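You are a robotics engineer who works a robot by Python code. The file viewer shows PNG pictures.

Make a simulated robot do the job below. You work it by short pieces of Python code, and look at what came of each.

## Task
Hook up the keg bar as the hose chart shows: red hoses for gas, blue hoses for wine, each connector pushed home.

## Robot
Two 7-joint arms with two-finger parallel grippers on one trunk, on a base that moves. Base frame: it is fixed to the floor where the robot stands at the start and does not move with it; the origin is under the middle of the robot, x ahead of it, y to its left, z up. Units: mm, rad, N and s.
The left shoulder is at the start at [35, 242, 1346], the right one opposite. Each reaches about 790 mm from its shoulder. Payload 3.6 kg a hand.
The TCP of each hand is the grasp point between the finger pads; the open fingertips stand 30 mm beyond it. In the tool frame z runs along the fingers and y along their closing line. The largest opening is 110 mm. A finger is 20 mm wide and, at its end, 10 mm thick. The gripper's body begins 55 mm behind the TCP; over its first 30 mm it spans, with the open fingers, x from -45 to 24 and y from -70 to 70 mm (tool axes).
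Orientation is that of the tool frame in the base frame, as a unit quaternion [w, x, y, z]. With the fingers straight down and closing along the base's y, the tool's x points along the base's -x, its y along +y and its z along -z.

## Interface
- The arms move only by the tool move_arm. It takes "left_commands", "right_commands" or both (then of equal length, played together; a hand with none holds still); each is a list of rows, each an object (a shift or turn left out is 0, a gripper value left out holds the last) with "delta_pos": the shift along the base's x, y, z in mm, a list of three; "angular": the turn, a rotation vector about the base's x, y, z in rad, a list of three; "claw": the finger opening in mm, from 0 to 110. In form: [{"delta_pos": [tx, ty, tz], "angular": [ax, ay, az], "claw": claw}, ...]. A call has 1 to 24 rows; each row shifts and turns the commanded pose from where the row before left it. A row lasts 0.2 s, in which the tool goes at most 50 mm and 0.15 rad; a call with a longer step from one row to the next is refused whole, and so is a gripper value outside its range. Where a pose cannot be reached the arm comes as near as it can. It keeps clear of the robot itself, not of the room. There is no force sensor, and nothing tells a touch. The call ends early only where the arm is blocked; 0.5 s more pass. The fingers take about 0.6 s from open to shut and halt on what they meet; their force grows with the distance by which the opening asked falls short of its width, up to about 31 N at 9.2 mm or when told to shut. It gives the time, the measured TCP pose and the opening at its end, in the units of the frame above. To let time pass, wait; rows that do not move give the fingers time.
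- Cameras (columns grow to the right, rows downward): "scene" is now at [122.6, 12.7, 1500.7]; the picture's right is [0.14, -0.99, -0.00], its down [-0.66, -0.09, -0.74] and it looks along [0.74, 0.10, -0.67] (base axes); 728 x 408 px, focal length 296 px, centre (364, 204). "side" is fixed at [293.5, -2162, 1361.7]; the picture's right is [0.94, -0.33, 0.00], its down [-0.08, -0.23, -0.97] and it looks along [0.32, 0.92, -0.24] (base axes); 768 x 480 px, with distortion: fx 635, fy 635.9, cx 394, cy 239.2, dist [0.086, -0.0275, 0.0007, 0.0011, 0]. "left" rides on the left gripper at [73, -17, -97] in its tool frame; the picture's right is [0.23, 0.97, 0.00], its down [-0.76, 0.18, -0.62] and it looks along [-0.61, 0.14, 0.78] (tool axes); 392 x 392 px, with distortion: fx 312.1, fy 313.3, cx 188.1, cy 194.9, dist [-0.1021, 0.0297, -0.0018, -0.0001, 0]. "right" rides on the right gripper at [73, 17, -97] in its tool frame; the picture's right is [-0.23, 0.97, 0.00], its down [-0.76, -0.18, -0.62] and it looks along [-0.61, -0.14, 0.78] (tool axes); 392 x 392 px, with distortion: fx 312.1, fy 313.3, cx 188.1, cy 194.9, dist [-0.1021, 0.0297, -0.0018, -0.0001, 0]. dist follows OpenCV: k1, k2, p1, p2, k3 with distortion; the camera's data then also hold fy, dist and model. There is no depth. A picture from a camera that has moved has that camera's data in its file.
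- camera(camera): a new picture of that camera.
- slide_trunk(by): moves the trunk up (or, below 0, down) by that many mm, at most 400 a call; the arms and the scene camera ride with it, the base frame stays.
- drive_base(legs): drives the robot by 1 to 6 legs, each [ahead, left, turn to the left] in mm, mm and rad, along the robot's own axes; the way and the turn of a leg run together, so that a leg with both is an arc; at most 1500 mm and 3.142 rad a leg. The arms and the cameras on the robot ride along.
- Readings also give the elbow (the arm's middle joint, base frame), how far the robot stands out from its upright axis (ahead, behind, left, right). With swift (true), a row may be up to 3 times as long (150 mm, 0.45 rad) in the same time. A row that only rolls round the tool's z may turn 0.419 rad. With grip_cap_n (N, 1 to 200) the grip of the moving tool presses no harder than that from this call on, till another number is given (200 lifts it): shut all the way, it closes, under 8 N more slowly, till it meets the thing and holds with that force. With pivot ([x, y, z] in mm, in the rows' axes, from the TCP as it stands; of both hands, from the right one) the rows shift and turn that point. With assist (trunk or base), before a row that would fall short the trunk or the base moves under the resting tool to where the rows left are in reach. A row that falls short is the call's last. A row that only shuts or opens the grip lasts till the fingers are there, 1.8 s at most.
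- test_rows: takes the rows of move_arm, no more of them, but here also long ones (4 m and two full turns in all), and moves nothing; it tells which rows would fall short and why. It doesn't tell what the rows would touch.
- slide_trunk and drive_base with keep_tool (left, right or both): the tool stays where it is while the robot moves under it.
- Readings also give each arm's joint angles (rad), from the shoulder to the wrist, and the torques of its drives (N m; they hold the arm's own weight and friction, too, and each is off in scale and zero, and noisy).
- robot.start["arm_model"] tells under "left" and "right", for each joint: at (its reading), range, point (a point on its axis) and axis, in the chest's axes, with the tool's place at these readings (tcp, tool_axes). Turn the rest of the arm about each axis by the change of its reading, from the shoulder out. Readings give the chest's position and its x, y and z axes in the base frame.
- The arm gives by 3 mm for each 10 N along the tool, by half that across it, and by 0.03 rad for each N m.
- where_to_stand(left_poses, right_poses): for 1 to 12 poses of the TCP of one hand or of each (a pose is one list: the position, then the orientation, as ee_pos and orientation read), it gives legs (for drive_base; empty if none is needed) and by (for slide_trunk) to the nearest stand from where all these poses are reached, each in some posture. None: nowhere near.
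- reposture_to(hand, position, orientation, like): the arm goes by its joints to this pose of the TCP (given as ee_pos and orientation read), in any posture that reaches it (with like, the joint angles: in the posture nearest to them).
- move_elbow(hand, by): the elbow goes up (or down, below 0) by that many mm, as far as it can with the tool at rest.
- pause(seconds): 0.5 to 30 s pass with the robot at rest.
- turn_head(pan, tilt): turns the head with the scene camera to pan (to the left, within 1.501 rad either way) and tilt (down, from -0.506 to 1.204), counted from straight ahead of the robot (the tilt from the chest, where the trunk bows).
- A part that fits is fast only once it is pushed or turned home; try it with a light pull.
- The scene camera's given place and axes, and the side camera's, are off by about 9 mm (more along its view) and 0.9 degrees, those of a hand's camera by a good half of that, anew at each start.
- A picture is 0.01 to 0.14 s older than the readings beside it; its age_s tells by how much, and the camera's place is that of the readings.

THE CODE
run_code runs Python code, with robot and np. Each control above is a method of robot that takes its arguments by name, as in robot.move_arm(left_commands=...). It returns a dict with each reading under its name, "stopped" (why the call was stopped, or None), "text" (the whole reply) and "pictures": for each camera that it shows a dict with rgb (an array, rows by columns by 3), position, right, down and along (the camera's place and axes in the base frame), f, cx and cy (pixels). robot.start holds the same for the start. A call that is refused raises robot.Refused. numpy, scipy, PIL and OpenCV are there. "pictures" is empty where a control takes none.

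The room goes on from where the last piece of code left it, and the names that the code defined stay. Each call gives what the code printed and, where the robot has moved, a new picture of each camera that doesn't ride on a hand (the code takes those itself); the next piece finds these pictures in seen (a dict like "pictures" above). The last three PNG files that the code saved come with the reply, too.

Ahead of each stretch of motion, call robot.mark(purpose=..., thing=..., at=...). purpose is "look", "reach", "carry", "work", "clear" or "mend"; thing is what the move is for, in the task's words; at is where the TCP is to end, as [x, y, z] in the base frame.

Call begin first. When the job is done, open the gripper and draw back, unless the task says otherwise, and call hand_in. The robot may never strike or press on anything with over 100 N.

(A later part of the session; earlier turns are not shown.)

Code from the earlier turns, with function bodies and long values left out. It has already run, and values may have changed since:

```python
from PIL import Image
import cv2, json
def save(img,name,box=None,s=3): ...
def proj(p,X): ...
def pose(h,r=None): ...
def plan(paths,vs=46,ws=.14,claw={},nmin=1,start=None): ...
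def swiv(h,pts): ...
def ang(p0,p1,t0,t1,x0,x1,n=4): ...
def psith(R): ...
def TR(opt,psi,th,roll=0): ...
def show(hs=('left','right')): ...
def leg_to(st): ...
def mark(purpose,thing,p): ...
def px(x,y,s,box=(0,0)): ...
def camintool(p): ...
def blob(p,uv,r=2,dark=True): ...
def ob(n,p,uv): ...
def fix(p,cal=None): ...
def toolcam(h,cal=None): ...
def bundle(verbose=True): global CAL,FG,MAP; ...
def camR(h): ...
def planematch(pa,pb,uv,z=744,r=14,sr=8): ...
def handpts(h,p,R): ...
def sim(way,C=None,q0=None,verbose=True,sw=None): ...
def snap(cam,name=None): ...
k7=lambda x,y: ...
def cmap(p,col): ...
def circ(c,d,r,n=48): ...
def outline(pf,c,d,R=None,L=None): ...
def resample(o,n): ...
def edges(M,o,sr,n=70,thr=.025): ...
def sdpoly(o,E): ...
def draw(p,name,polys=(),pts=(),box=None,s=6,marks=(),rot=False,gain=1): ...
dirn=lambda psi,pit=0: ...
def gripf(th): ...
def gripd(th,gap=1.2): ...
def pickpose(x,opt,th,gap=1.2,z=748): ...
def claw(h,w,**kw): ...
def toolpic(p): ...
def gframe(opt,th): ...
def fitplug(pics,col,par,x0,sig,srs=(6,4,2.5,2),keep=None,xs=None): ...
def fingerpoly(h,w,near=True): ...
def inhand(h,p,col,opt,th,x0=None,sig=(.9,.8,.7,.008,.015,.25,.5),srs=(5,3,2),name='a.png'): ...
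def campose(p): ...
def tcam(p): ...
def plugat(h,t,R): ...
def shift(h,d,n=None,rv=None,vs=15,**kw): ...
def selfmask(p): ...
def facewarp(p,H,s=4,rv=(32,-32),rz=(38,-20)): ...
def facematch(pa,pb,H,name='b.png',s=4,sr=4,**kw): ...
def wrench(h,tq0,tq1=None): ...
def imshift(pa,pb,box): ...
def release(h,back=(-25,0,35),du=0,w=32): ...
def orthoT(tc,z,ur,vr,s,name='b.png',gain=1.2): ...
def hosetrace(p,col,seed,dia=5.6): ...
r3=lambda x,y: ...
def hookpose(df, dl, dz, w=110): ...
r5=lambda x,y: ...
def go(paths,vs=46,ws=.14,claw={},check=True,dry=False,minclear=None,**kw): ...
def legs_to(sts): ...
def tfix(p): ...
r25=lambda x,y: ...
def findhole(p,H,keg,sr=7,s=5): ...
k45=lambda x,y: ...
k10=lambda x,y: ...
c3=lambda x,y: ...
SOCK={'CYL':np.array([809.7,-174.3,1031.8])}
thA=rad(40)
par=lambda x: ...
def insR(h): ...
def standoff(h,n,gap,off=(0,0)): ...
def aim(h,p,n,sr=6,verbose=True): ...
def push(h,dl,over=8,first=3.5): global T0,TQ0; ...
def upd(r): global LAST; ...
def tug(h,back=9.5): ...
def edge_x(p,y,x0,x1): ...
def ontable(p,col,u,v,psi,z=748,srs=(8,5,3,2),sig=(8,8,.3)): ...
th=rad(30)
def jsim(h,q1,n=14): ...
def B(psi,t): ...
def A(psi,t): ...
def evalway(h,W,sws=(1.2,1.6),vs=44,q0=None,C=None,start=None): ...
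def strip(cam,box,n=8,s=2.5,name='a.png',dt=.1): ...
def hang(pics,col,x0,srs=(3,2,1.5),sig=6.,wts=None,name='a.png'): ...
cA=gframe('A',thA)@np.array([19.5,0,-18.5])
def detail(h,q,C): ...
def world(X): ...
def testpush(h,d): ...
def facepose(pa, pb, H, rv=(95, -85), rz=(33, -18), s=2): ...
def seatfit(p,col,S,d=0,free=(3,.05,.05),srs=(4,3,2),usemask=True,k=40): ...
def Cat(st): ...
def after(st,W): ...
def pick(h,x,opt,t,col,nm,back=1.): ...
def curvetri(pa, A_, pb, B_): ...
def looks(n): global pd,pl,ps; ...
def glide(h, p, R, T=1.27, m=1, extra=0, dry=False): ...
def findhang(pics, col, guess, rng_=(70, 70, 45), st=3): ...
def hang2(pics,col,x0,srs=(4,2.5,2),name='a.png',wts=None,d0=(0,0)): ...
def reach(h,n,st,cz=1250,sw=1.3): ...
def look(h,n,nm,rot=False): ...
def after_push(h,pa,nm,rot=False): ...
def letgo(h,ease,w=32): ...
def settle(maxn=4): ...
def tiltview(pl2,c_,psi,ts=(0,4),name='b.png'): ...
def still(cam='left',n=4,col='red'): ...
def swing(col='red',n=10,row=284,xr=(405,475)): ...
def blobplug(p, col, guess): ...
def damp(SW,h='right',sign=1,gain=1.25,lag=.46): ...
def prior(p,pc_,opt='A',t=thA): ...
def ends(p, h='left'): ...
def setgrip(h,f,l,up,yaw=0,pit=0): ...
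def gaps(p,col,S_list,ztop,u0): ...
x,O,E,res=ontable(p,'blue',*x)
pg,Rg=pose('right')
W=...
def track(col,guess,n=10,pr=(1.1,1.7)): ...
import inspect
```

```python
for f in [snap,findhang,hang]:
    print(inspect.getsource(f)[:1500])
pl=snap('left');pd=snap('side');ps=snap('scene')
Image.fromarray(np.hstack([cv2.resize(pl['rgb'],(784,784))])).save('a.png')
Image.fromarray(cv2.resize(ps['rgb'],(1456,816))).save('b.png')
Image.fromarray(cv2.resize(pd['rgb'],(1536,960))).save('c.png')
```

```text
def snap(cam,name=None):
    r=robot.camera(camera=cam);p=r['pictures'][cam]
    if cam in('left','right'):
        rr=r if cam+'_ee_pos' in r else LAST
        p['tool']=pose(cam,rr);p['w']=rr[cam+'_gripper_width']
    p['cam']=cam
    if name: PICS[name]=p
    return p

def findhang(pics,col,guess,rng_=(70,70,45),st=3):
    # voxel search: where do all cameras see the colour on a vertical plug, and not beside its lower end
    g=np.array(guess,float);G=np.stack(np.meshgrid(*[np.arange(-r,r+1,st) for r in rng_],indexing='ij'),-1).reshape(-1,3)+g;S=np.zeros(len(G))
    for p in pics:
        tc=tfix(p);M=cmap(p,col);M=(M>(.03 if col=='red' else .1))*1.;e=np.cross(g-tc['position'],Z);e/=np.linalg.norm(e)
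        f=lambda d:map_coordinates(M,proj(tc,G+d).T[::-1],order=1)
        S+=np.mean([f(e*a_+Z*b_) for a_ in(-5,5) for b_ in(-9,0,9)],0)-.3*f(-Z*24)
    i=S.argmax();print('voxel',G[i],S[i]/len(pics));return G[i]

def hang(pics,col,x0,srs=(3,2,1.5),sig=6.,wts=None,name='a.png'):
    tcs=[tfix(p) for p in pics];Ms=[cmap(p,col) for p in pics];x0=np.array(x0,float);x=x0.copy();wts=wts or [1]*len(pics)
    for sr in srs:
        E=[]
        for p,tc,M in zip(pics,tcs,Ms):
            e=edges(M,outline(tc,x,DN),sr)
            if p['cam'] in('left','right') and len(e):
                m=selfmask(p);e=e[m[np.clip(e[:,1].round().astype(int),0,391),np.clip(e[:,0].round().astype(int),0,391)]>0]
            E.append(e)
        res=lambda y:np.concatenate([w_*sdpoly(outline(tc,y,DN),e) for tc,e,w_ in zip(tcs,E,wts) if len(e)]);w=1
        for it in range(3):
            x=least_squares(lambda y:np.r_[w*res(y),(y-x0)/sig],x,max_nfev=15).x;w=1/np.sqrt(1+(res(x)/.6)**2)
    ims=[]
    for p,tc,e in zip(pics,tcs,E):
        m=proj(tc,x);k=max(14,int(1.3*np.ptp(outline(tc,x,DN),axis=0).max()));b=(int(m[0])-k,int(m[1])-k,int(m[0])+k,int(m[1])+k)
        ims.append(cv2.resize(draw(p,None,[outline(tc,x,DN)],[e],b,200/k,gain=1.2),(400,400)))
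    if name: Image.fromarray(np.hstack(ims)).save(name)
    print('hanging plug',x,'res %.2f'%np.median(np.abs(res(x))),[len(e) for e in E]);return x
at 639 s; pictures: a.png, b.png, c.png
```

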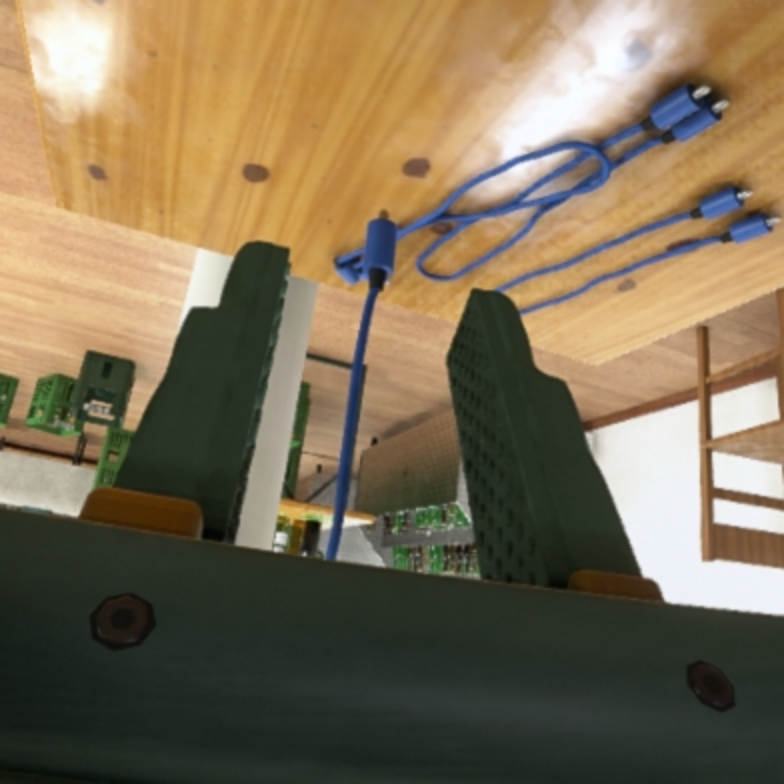

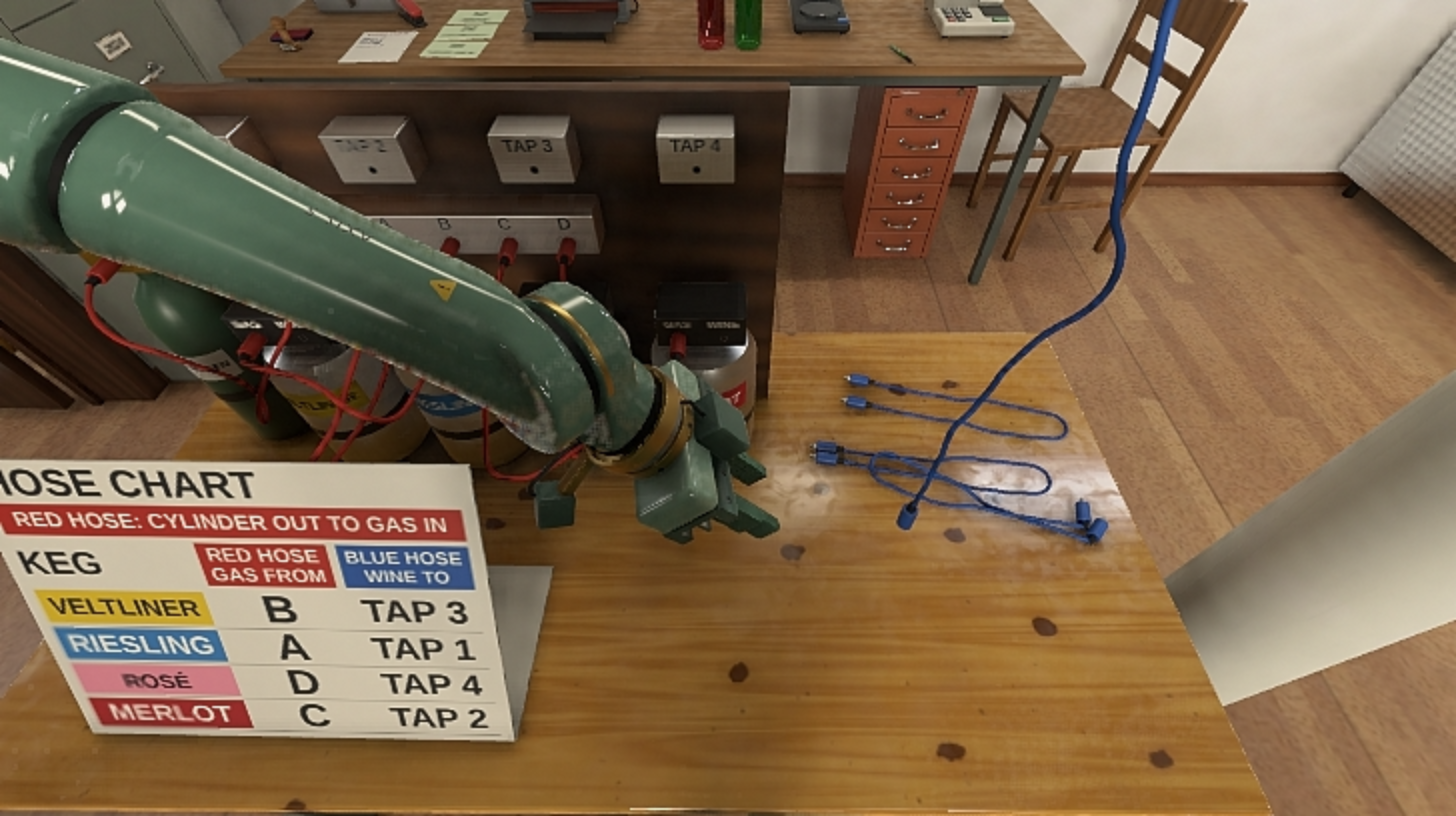

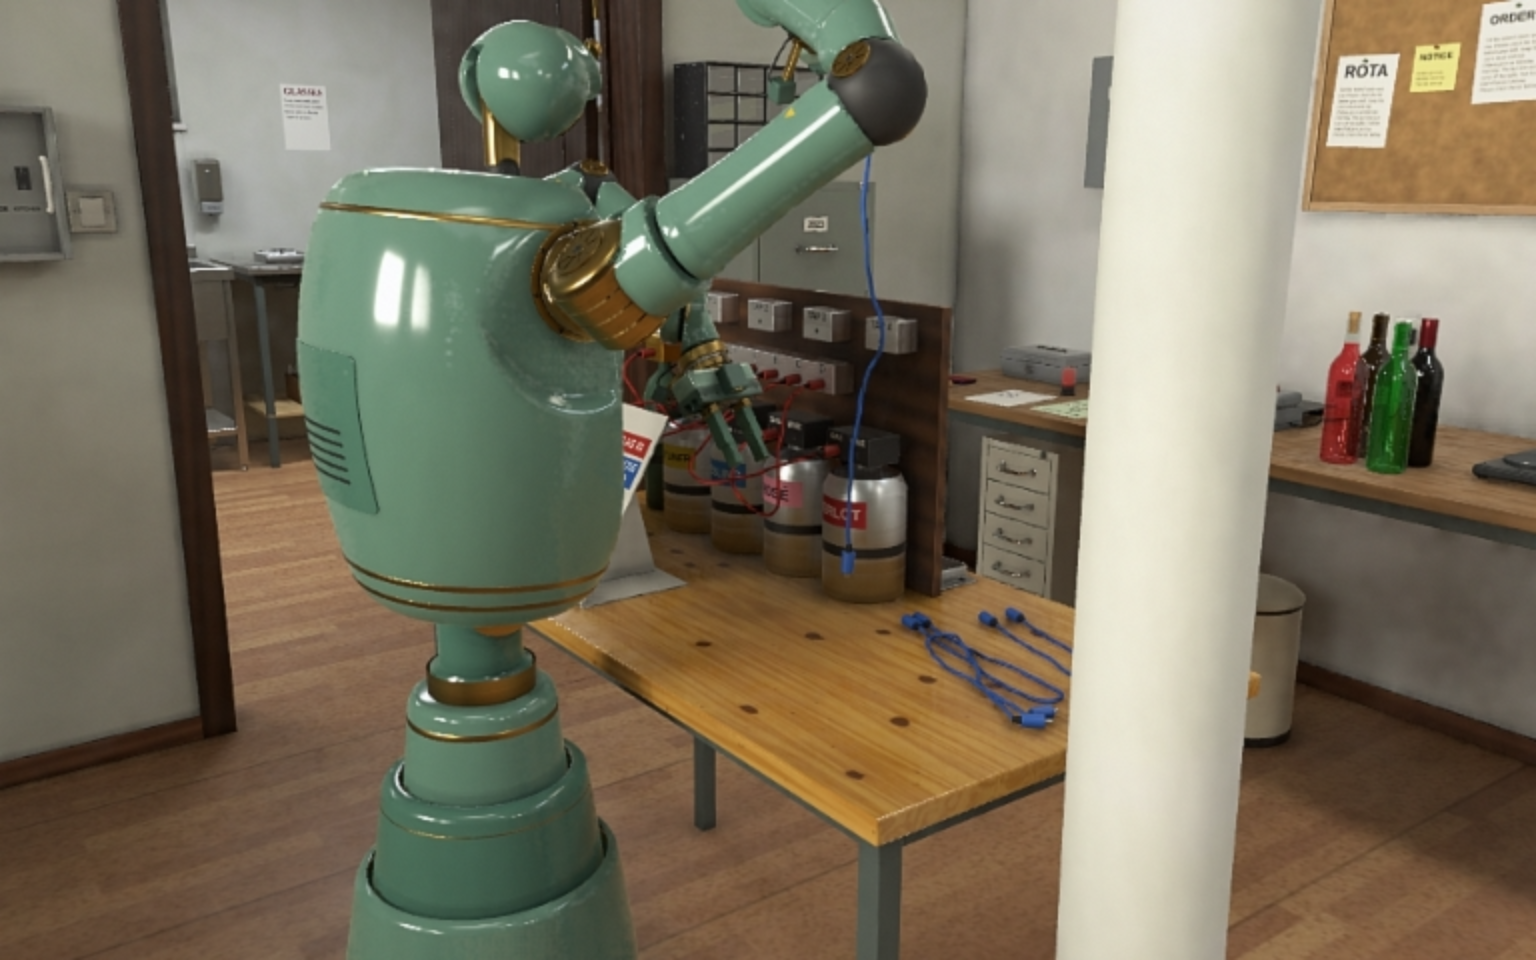

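```python
X=findhang([pl,pd,ps],'blue',(608,-975,878),rng_=(40,40,30),st=2);pc=hang([pl,pd,ps],'blue',X)
for psiH in(-65,-72,-80):
    Rh=B(psiH,50);tg=pc-Rh@cA;hv=tg-Rh[:,2]*45
    print(psiH,tg,hv)
    try: go({'left':[(hv,Rh)]},vs=35,dry=True)
    except Exception as e: print(e)
print(cA)
```

```text
voxel [ 608. -975.  876.] 0.8267705401331344
hanging plug [ 608.1 -974.9  878.8] res 0.51 [50, 65, 58]
-65 [ 600.3 -958.1  898.3] [ 585.7 -926.8  927.3]
left rows 6 bad [] clear (108, 'chart', 0) maxdq 0.28 q [1.68, 0.02, -2.25, 1.81, 0.28, -0.64, 1.9] elbow [ 558.8 -571.3 1229.8]
arm-arm 313
-72 [ 602.4 -957.3  898.3] [ 591.7 -924.5  927.3]
left rows 6 bad [] clear (104, 'gusset', 5) maxdq 0.23 q [1.67, 0.05, -2.25, 1.76, 0.22, -0.45, 1.75] elbow [ 559.1 -559.9 1229.6]
arm-arm 314
-80 [ 604.9 -956.6  898.3] [ 598.9 -922.7  927.3]
left rows 6 bad [] clear (98, 'gusset', 5) maxdq 0.27 q [1.67, 0.08, -2.24, 1.69, 0.24, -0.22, 1.5] elbow [ 559.1 -552.3 1228.2]
arm-arm 314
[ 3.   0.  26.7]
at 639 s; pictures: scene, side, a.png
```

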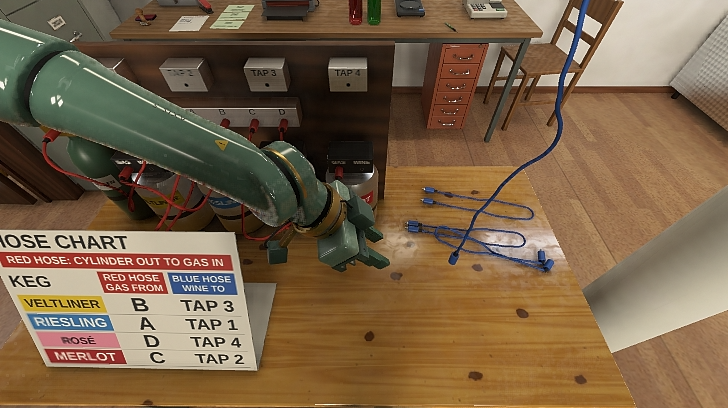

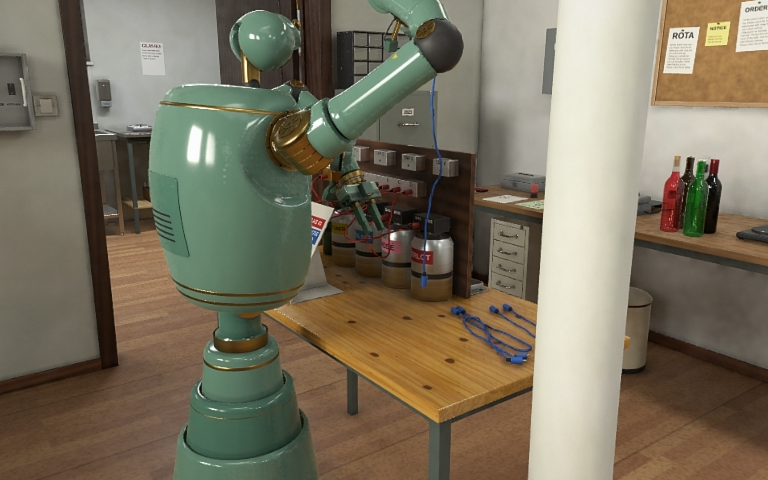

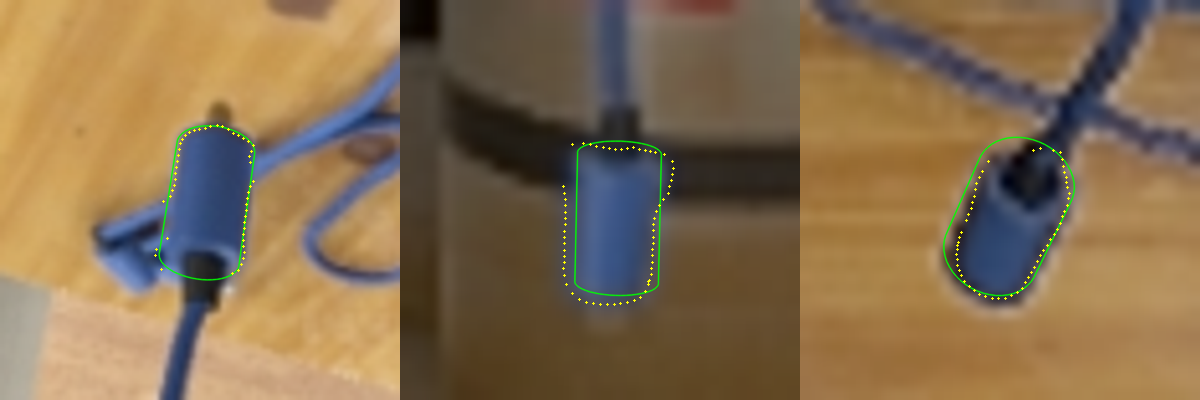

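```python
psiH=-66
Rh=B(psiH,50);tg=pc-Rh@cA;hv=tg-Rh[:,2]*45
mark('reach','blue hose connector (free end)',tg)
go({'left':[(hv,Rh)]},vs=35)
pl2=snap('left');pd=snap('side');ps=snap('scene')
pc2=hang([pl2,pl,pd,ps],'blue',pc,wts=[1,.6,.6,.6]);tiltview(pl2,pc2,psiH);show()
```

```text
left rows 6 bad [] clear (108, 'chart', 0) maxdq 0.27 q [1.68, 0.02, -2.25, 1.8, 0.27, -0.62, 1.88] elbow [ 558.8 -569.5 1229.8]
arm-arm 314
left at [ 584.1 -926.2  927. ] err [-2.5  0.3 -0.3] rot err [ 0.1 -0.4  0.3] w 38.2
hanging plug [ 608.5 -976.2  877.5] res 0.40 [55, 54, 63, 57]
t 640.3 stand [189.742, -797.785, 0.007] chest [ 227.9 -796.6 1248.2]
left [ 584.1 -926.2  927. ] yaw of y 114.3 tilt -50.1 w 38.2 q [1.33, 0.21, -1.86, 1.82, 0.62, -0.77, 1.19] sw 1.61 elbow [ 532.5 -514.7 1134.6] (52, 'gusset')
right [ 644.8 -985.4 1453.9] yaw of y 179.9 tilt -59.8 w 14.6 q [2.49, 0.78, -1.45, 1.94, 2.04, -1.95, 1.79] sw 1.70 elbow [  407.5 -1235.7  1423.8] (145, 'pillar')
at 640 s; pictures: scene, side, a.png, b.png
```

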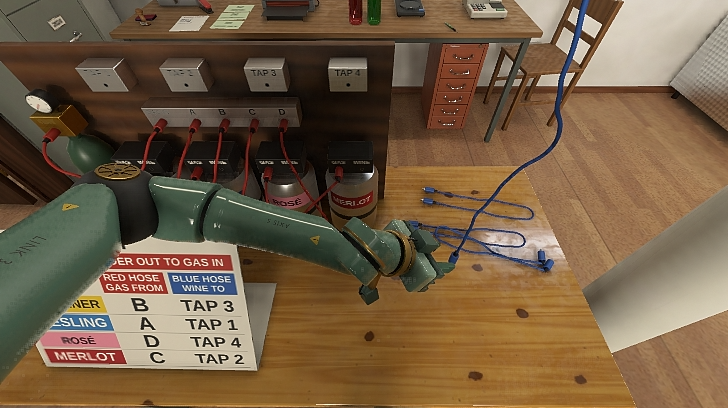

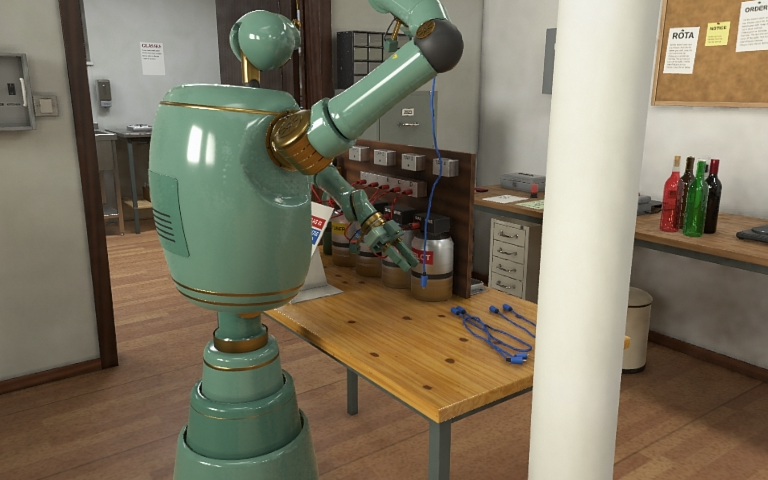

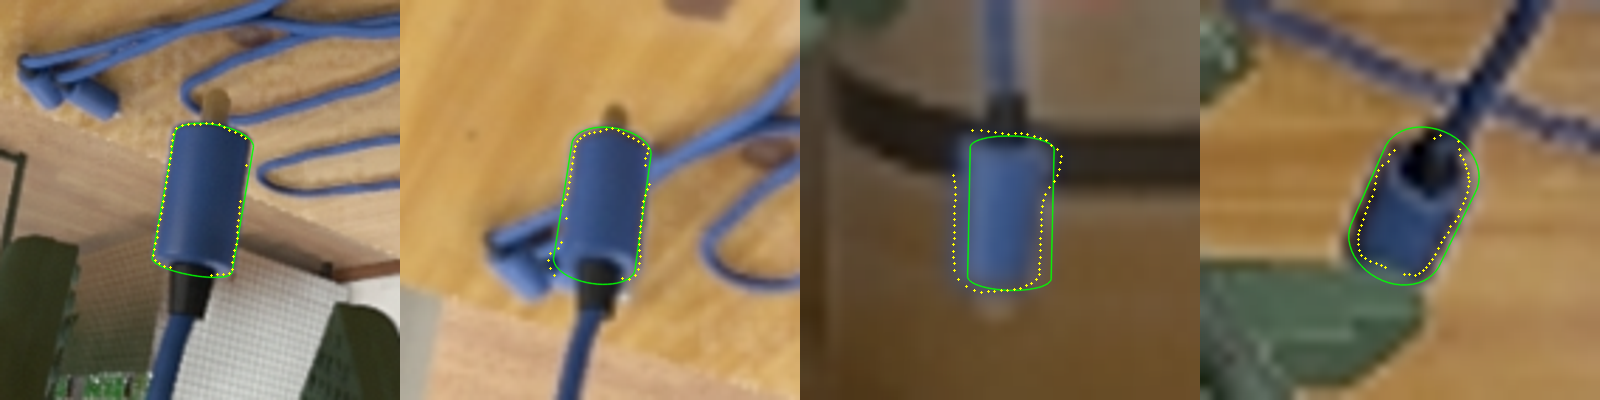

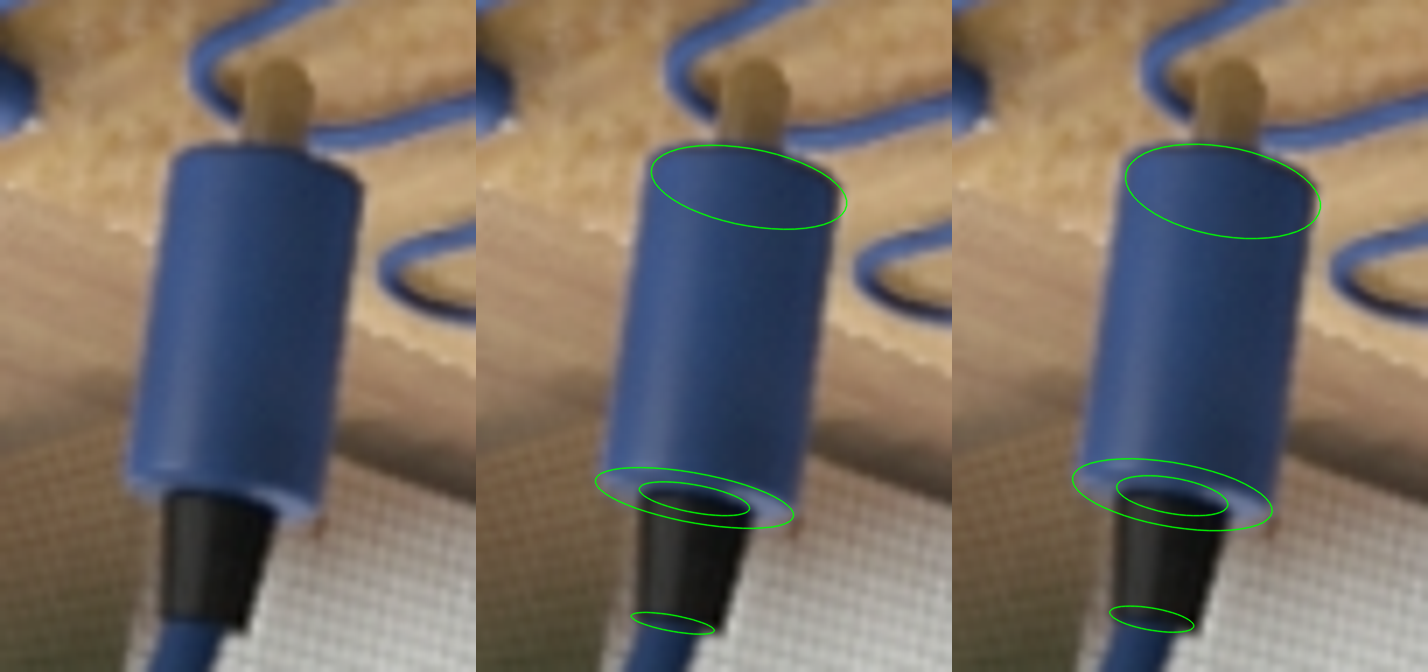

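```python
Rh=B(psiH,50.5);tg=pc2-Rh@cA
go({'left':[(tg,Rh)]},vs=20)
claw('left',0)
p=snap('left','L6g');inhand('left',p,'blue','A',thA,x0=[20,0,-18.6],sig=(1.5,.8,.7,.008,.01,.25,.3));show()
```

```text
left rows 3 bad [] clear (45, 'gusset', 3) maxdq 0.08 q [1.28, 0.09, -1.89, 1.6, 0.58, -0.65, 1.15] elbow [ 532.1 -553.9 1118. ]
arm-arm 313
left at [ 601.3 -961.3  895.3] err [ 0.4 -2.2 -1.5] rot err [ 0.1  0.5 -0.3] w 38.2
left width 14.2
left in hand f,l,up [ 18.5   0.1 -18.5] prior [ 20.    0.  -18.6] yaw,pitch [ 0.2 -0.2] R,L [ 7.9 25.6] res 0.36 45
t 641.7 stand [189.742, -797.785, 0.007] chest [ 227.9 -796.6 1248.2]
left [ 601.6 -958.3  896. ] yaw of y 113.7 tilt -50.7 w 14.2 q [1.27, 0.09, -1.88, 1.59, 0.59, -0.64, 1.12] sw 1.60 elbow [ 529.6 -553.8 1113.9] (45, 'gusset')
right [ 644.9 -985.4 1453.8] yaw of y 179.9 tilt -59.8 w 14.6 q [2.49, 0.78, -1.45, 1.94, 2.04, -1.95, 1.79] sw 1.70 elbow [  407.5 -1235.7  1423.8] (145, 'pillar')
at 642 s; pictures: scene, side, a.png
```

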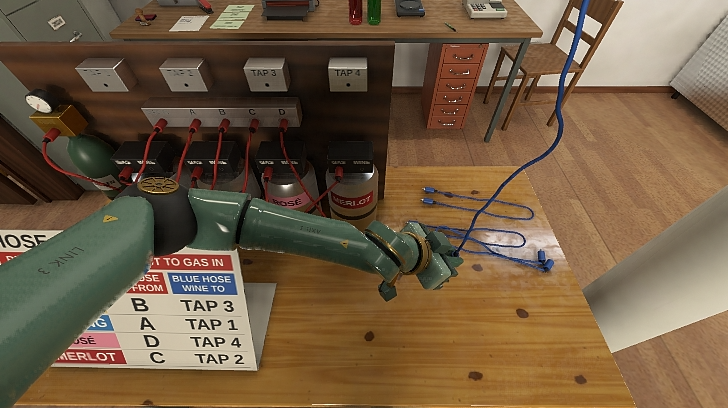

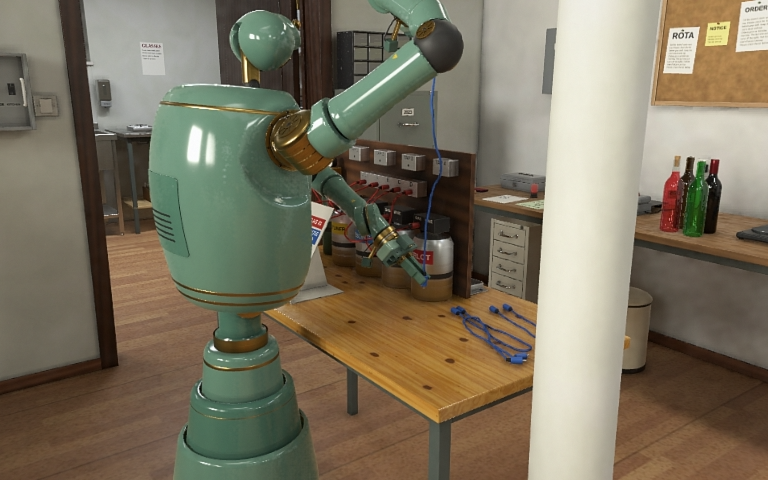

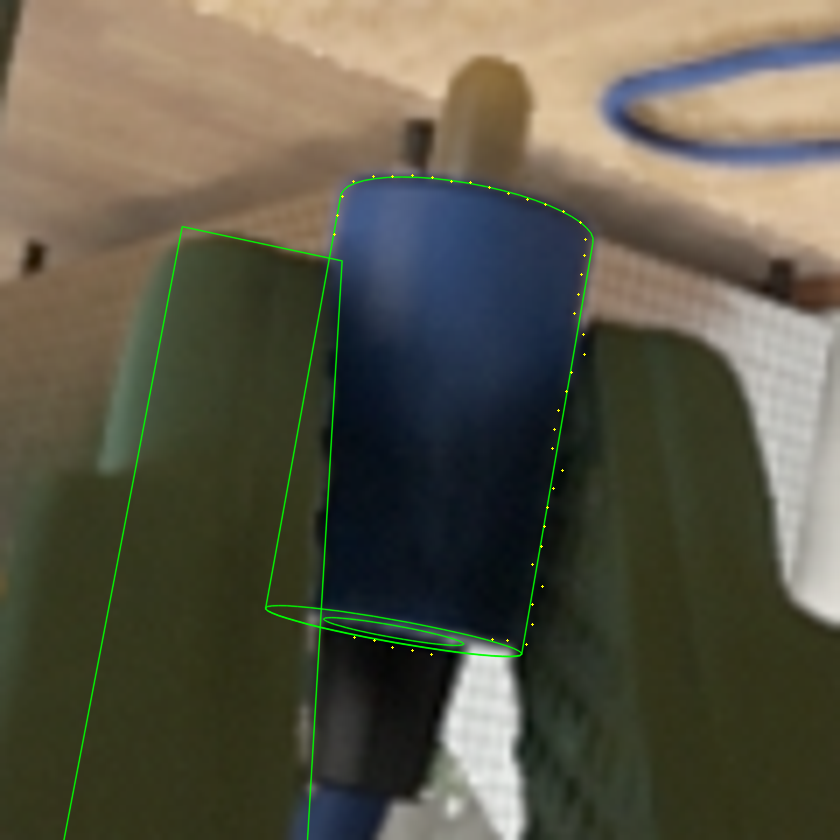

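```python
tc=tfix(ps);m=proj(tc,SOCK['W3']);print(m)
pd_=snap('side');tcd=tfix(pd_);md=proj(tcd,SOCK['W3']);print(md)
draw(ps,'a.png',marks=[m],box=(int(m[0])-90,int(m[1])-70,int(m[0])+70,int(m[1])+70),s=7,gain=1.4)
draw(pd_,'b.png',marks=[md],box=(int(md[0])-70,int(md[1])-50,int(md[0])+50,int(md[1])+60),s=9,gain=1.4)
reach('left','W3',[190,-798,0],1248,1.6);reach('right','T4',[190,-798,0],1248,1.5)
```

```text
[290.8 168.7]
[396.8 218.6]
left W3 [190, -798, 0] [([1.37, 0.71, -1.7, 1.99, 1.01, -1.51, -1.21], (43, 'chart')), None]
right T4 [190, -798, 0] [([1.65, 0.05, -1.43, 1.29, 1.66, -1.87, 1.81], (79, 'taps')), ([1.66, -0.03, -1.44, 1.04, 1.62, -1.75, 1.61], (56, 'taps'))]
at 642 s; pictures: a.png, b.png
```

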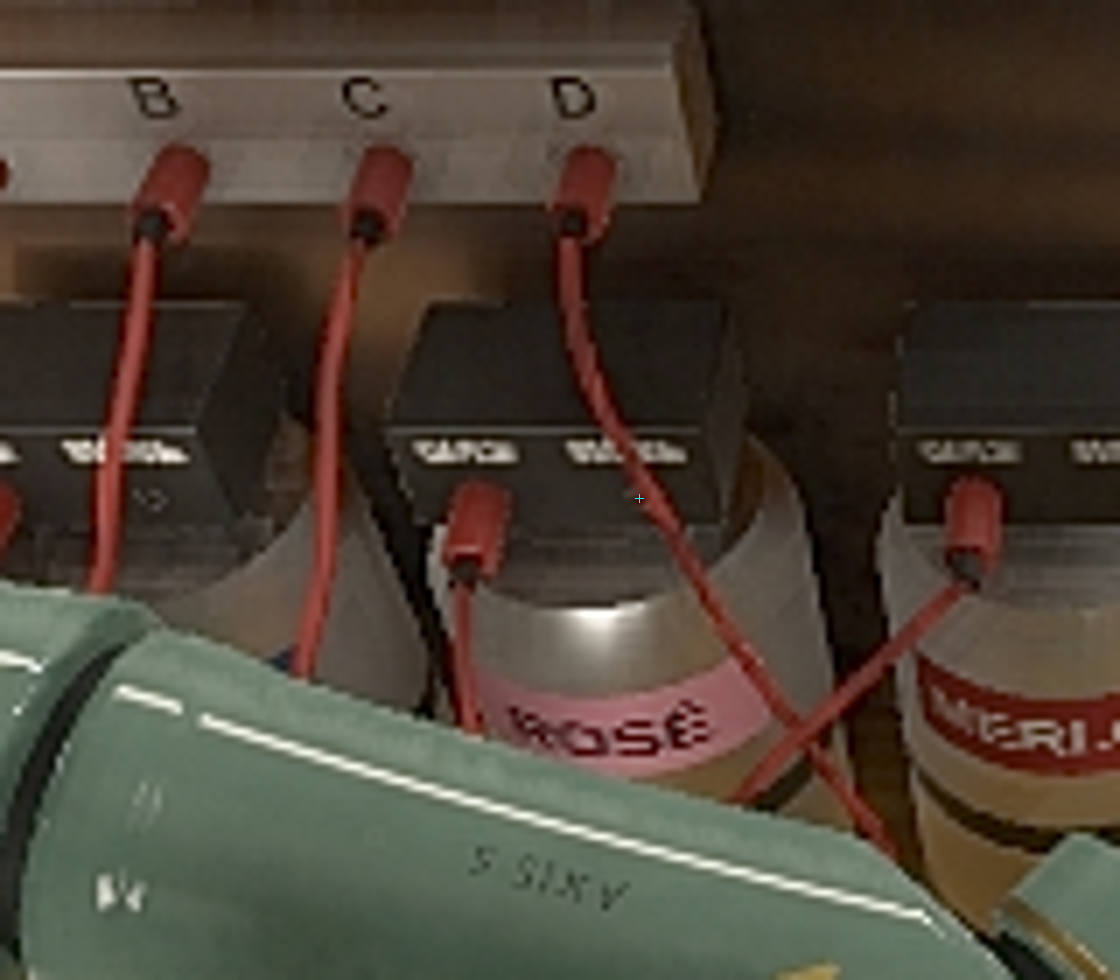

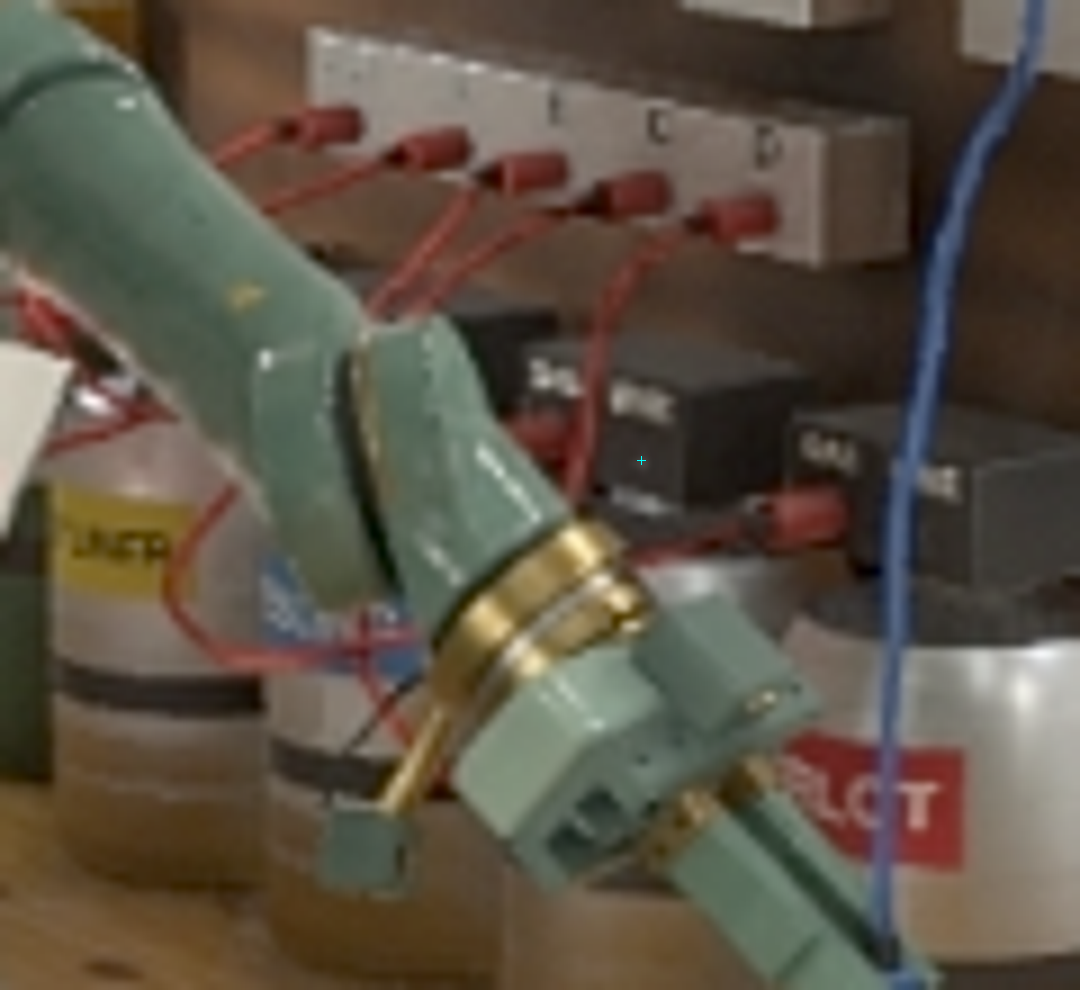

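```python
zs=lambda L,o,s:[(o[0]+(x+.5)/s-.5,o[1]+(y+.5)/s-.5) for x,y in L]
Hd=curvetri(ps,zs([(570,260),(580,350),(620,440),(660,520),(700,585),(740,650)],(200,98),7),pd_,zs([(680,232),(630,270),(605,330),(590,410),(575,500),(560,580)],(326,168),9))
RL=insR('left');pL,_=standoff('left','W3',18);print(pL)
pR,RR=standoff('right','T4',35,(8,0));print(pR)
W={'left':[((612,-920,935),B(-85,43)),((625,-820,1030),B(-135,0)),((680,-690,1095),RL),(pL+[-25,12,60],RL)],
   'right':[((660,-975,1400),B(0,55)),((680,-950,1300),B(0,40)),((700,-900,1230),RR)]}
go(W,dry=True)
cmd,way=plan(W);res=sim(way,verbose=False)
way2={'left':[(pL+[-25,12,60]+(np.array([25,-12,-60]))*t,RL) for t in np.linspace(0,1,4)]+[(pL+[g,0,0],RL) for g in(10,20,30)]}
sim(way2,q0=res)
print([round(np.linalg.norm(a[0]-b[0])) for a,b in zip(way['left'],way['right'])])
```

```text
[ 794.2 -633.8 1032.2] px 0.0
[ 769.9 -638.4 1020. ] px 0.0
[ 752.5 -648.9 1002.1] px 0.0
[ 740.6 -658.3  982.4] px 0.0
[ 729.1 -668.8  967.7] px 0.0
[ 717.6 -679.5  952.6] px 0.0
[ 725.2 -642.1  976.9]
[ 769.6 -759.6 1141.6]
left rows 21 bad [] clear (43, 'gusset', 0) maxdq 0.41 q [1.53, 0.77, -1.64, 2.12, 1.19, -1.63, -1.2] elbow [ 486.6 -356.7 1211.8]
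right rows 21 bad [] clear (127, 'pillar', 11) maxdq 0.03 q [2.02, 0.53, -1.52, 1.84, 2.03, -1.93, 1.94] elbow [  515.1 -1170.2  1344.5]
arm-arm 82
left rows 6 bad [] clear (53, 'chart', 2) maxdq 0.06 q [1.43, 0.65, -1.66, 1.82, 1.02, -1.41, -1.34] elbow [ 503.9 -389.1 1180.3]
arm-arm 185
[560, 544, 518, 493, 471, 450, 429, 409, 389, 369, 351, 333, 320, 309, 299, 290, 283, 277, 273, 284, 316, 332]
at 642 s; pictures: scene, side
```

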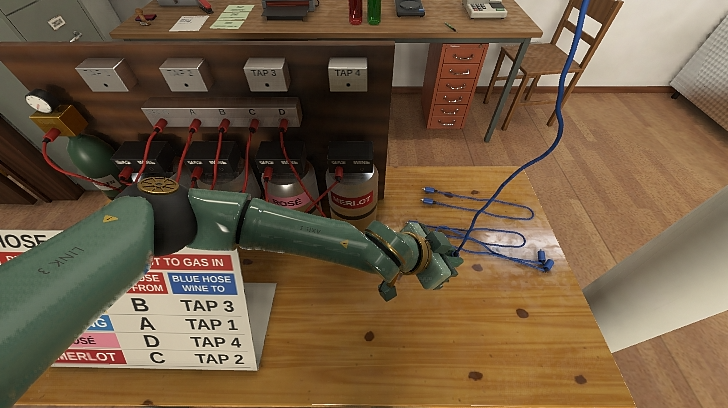

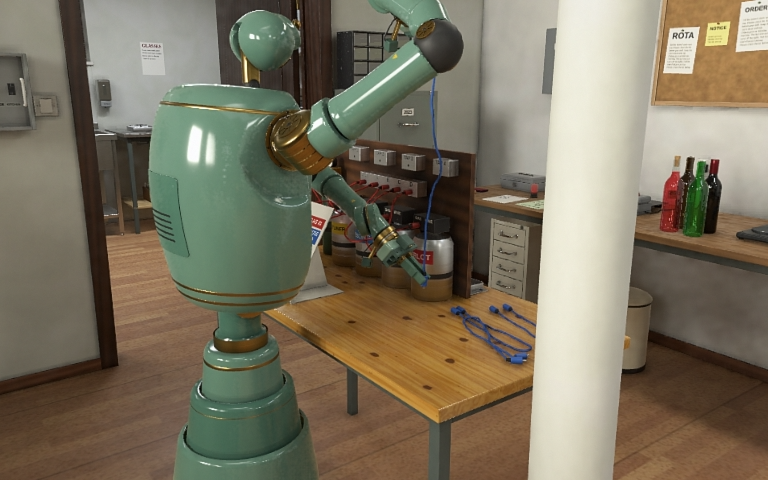

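```python
W={'left':[((612,-920,935),B(-85,43)),((625,-820,1030),B(-135,0)),((672,-690,1085),RL),(pL+[-36,2,30],RL),(pL+[-14,0,4],RL),(pL,RL)],
   'right':[((660,-975,1400),B(0,55)),((680,-955,1300),B(0,40)),((705,-900,1220),RR)]}
mark('carry','blue hose connector to ROSÉ keg WINE',pL)
go(W,vs=42)
p,H,dl=look('left','W3','L6a');testpush('left',dl[0]+10);show()
```

```text
left rows 23 bad [] clear (41, 'chart', 22) maxdq 0.41 q [1.42, 0.69, -1.68, 1.94, 1.02, -1.49, -1.25] elbow [ 496.5 -378.6 1179.1]
right rows 23 bad [] clear (126, 'pillar', 12) maxdq 0.03 q [2.0, 0.53, -1.53, 1.84, 2.0, -1.9, 1.93] elbow [  517.1 -1170.   1339.4]
arm-arm 90
left at [ 726.4 -643.1  975.7] err [ 1.2 -1.  -1.2] rot err [-0.1 -0.1 -0.2] w 14.1
right at [ 705.6 -899.  1220.1] err [0.6 1.  0.1] rot err [0.1 0.  0.2] w 14.6
W3 hole [ 775.8 -642.8  958.8] map [ 774.5 -642.   958.4] score 0.88 plug face [ 758.1 -644.2  958.2] dir [1.0, -0.004, 0.001] delta [17.6  1.5  0.6]
every row is in reach
t 647.5 stand [189.742, -797.785, 0.007] chest [ 226.4 -796.2 1249.5]
left [ 726.4 -643.1  975.7] yaw of y -0.4 tilt 40.2 w 14.1 q [1.99, 0.42, -2.42, 1.93, -2.73, 1.03, 1.72] sw 2.30 elbow [ 532.6 -444.8 1319.9] (54, 'chart')
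right [ 705.6 -899.  1220.1] yaw of y 179.8 tilt -30.3 w 14.6 q [2.1, 0.52, -1.67, 1.84, 2.0, -1.76, 1.87] sw 1.82 elbow [  506.  -1168.1  1366.3] (159, 'pillar')
at 648 s; pictures: scene, side, a.png
```

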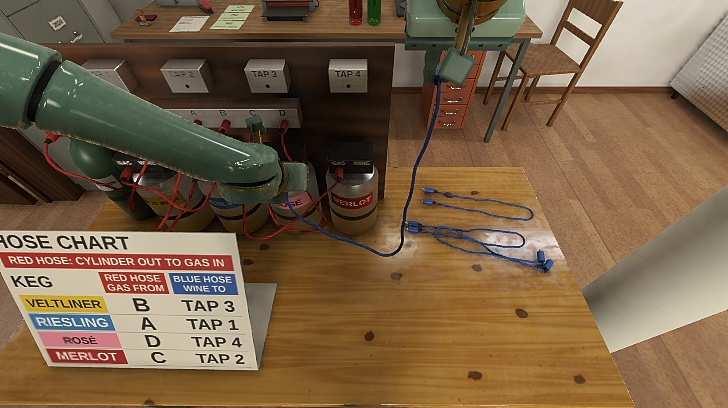

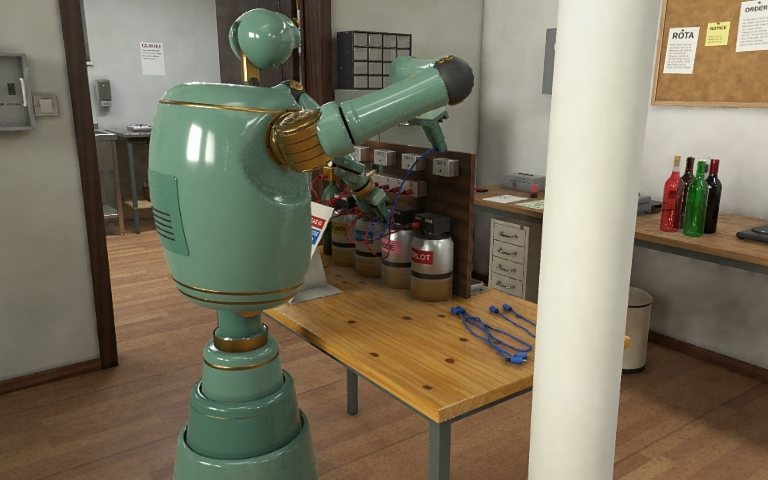

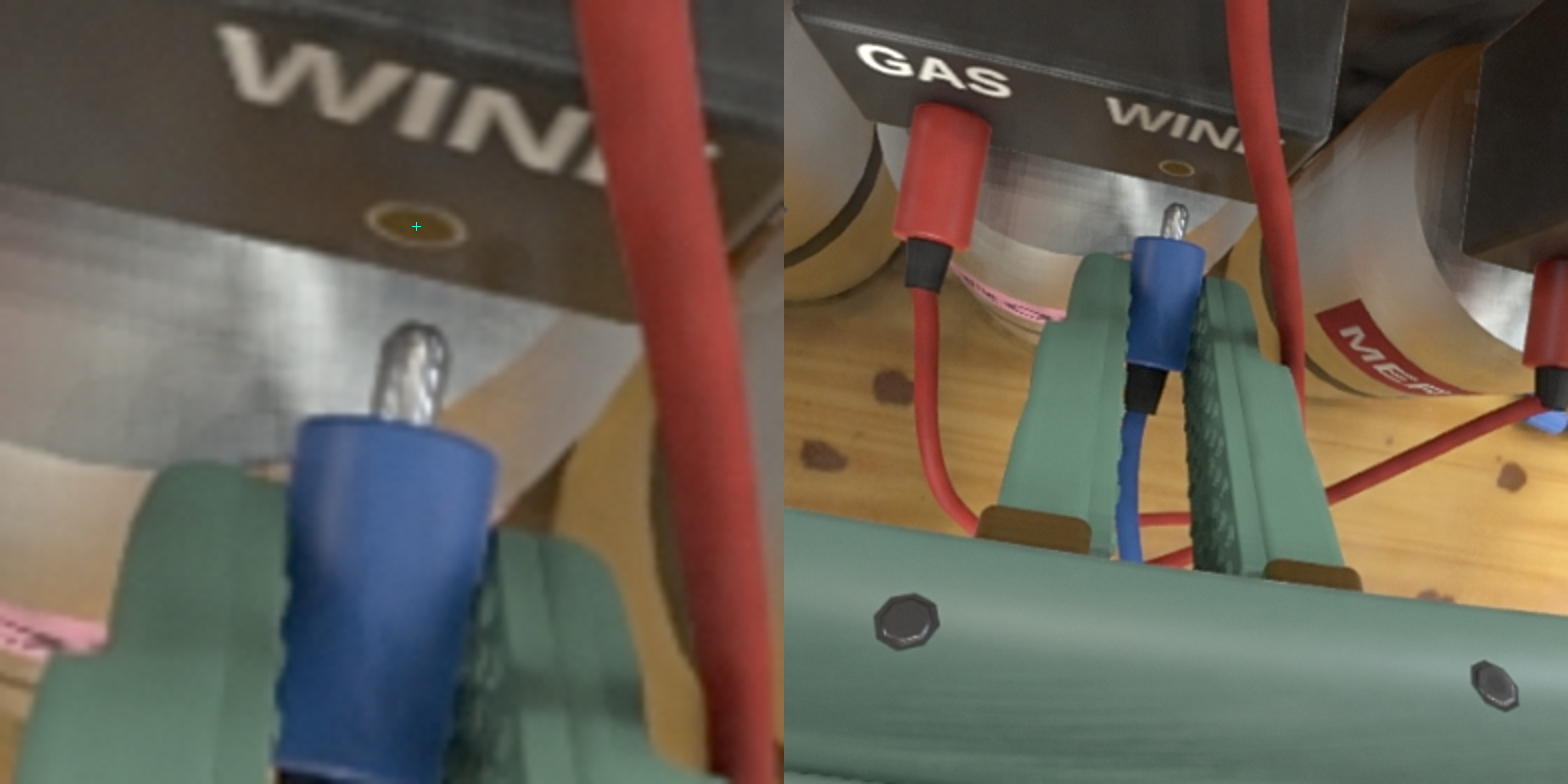

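```python
mark('work','blue hose connector into ROSÉ keg WINE',pose('left')[0]+dl)
push('left',[dl[0]-.3,dl[1]-.1,dl[2]-.2],over=10.5,first=4.5)
pb=after_push('left',p,'L6b');show()
```

```text
left asked 27.8 moved [18.2 -0.   2.2] force [16.9 -1.6  1.2] w 14.3
face [ 776.1 -642.9  958.7] plug shift in grip [0.42, 1.86, 0.84]
t 649.4 stand [189.552, -797.724, 0.007] chest [ 223.5 -797.6 1248.7]
left [ 744.6 -643.2  977.9] yaw of y -0.3 tilt 39.0 w 14.3 q [1.92, 0.46, -2.32, 1.84, -2.64, 1.03, 1.55] sw 2.20 elbow [ 527.  -432.3 1301.8] (64, 'keg')
right [ 702.3 -899.  1221.9] yaw of y 179.9 tilt -30.5 w 14.6 q [2.1, 0.52, -1.66, 1.83, 2.0, -1.76, 1.87] sw 1.82 elbow [  507.9 -1170.1  1363.5] (159, 'pillar')
at 650 s; pictures: scene, side, a.png
```

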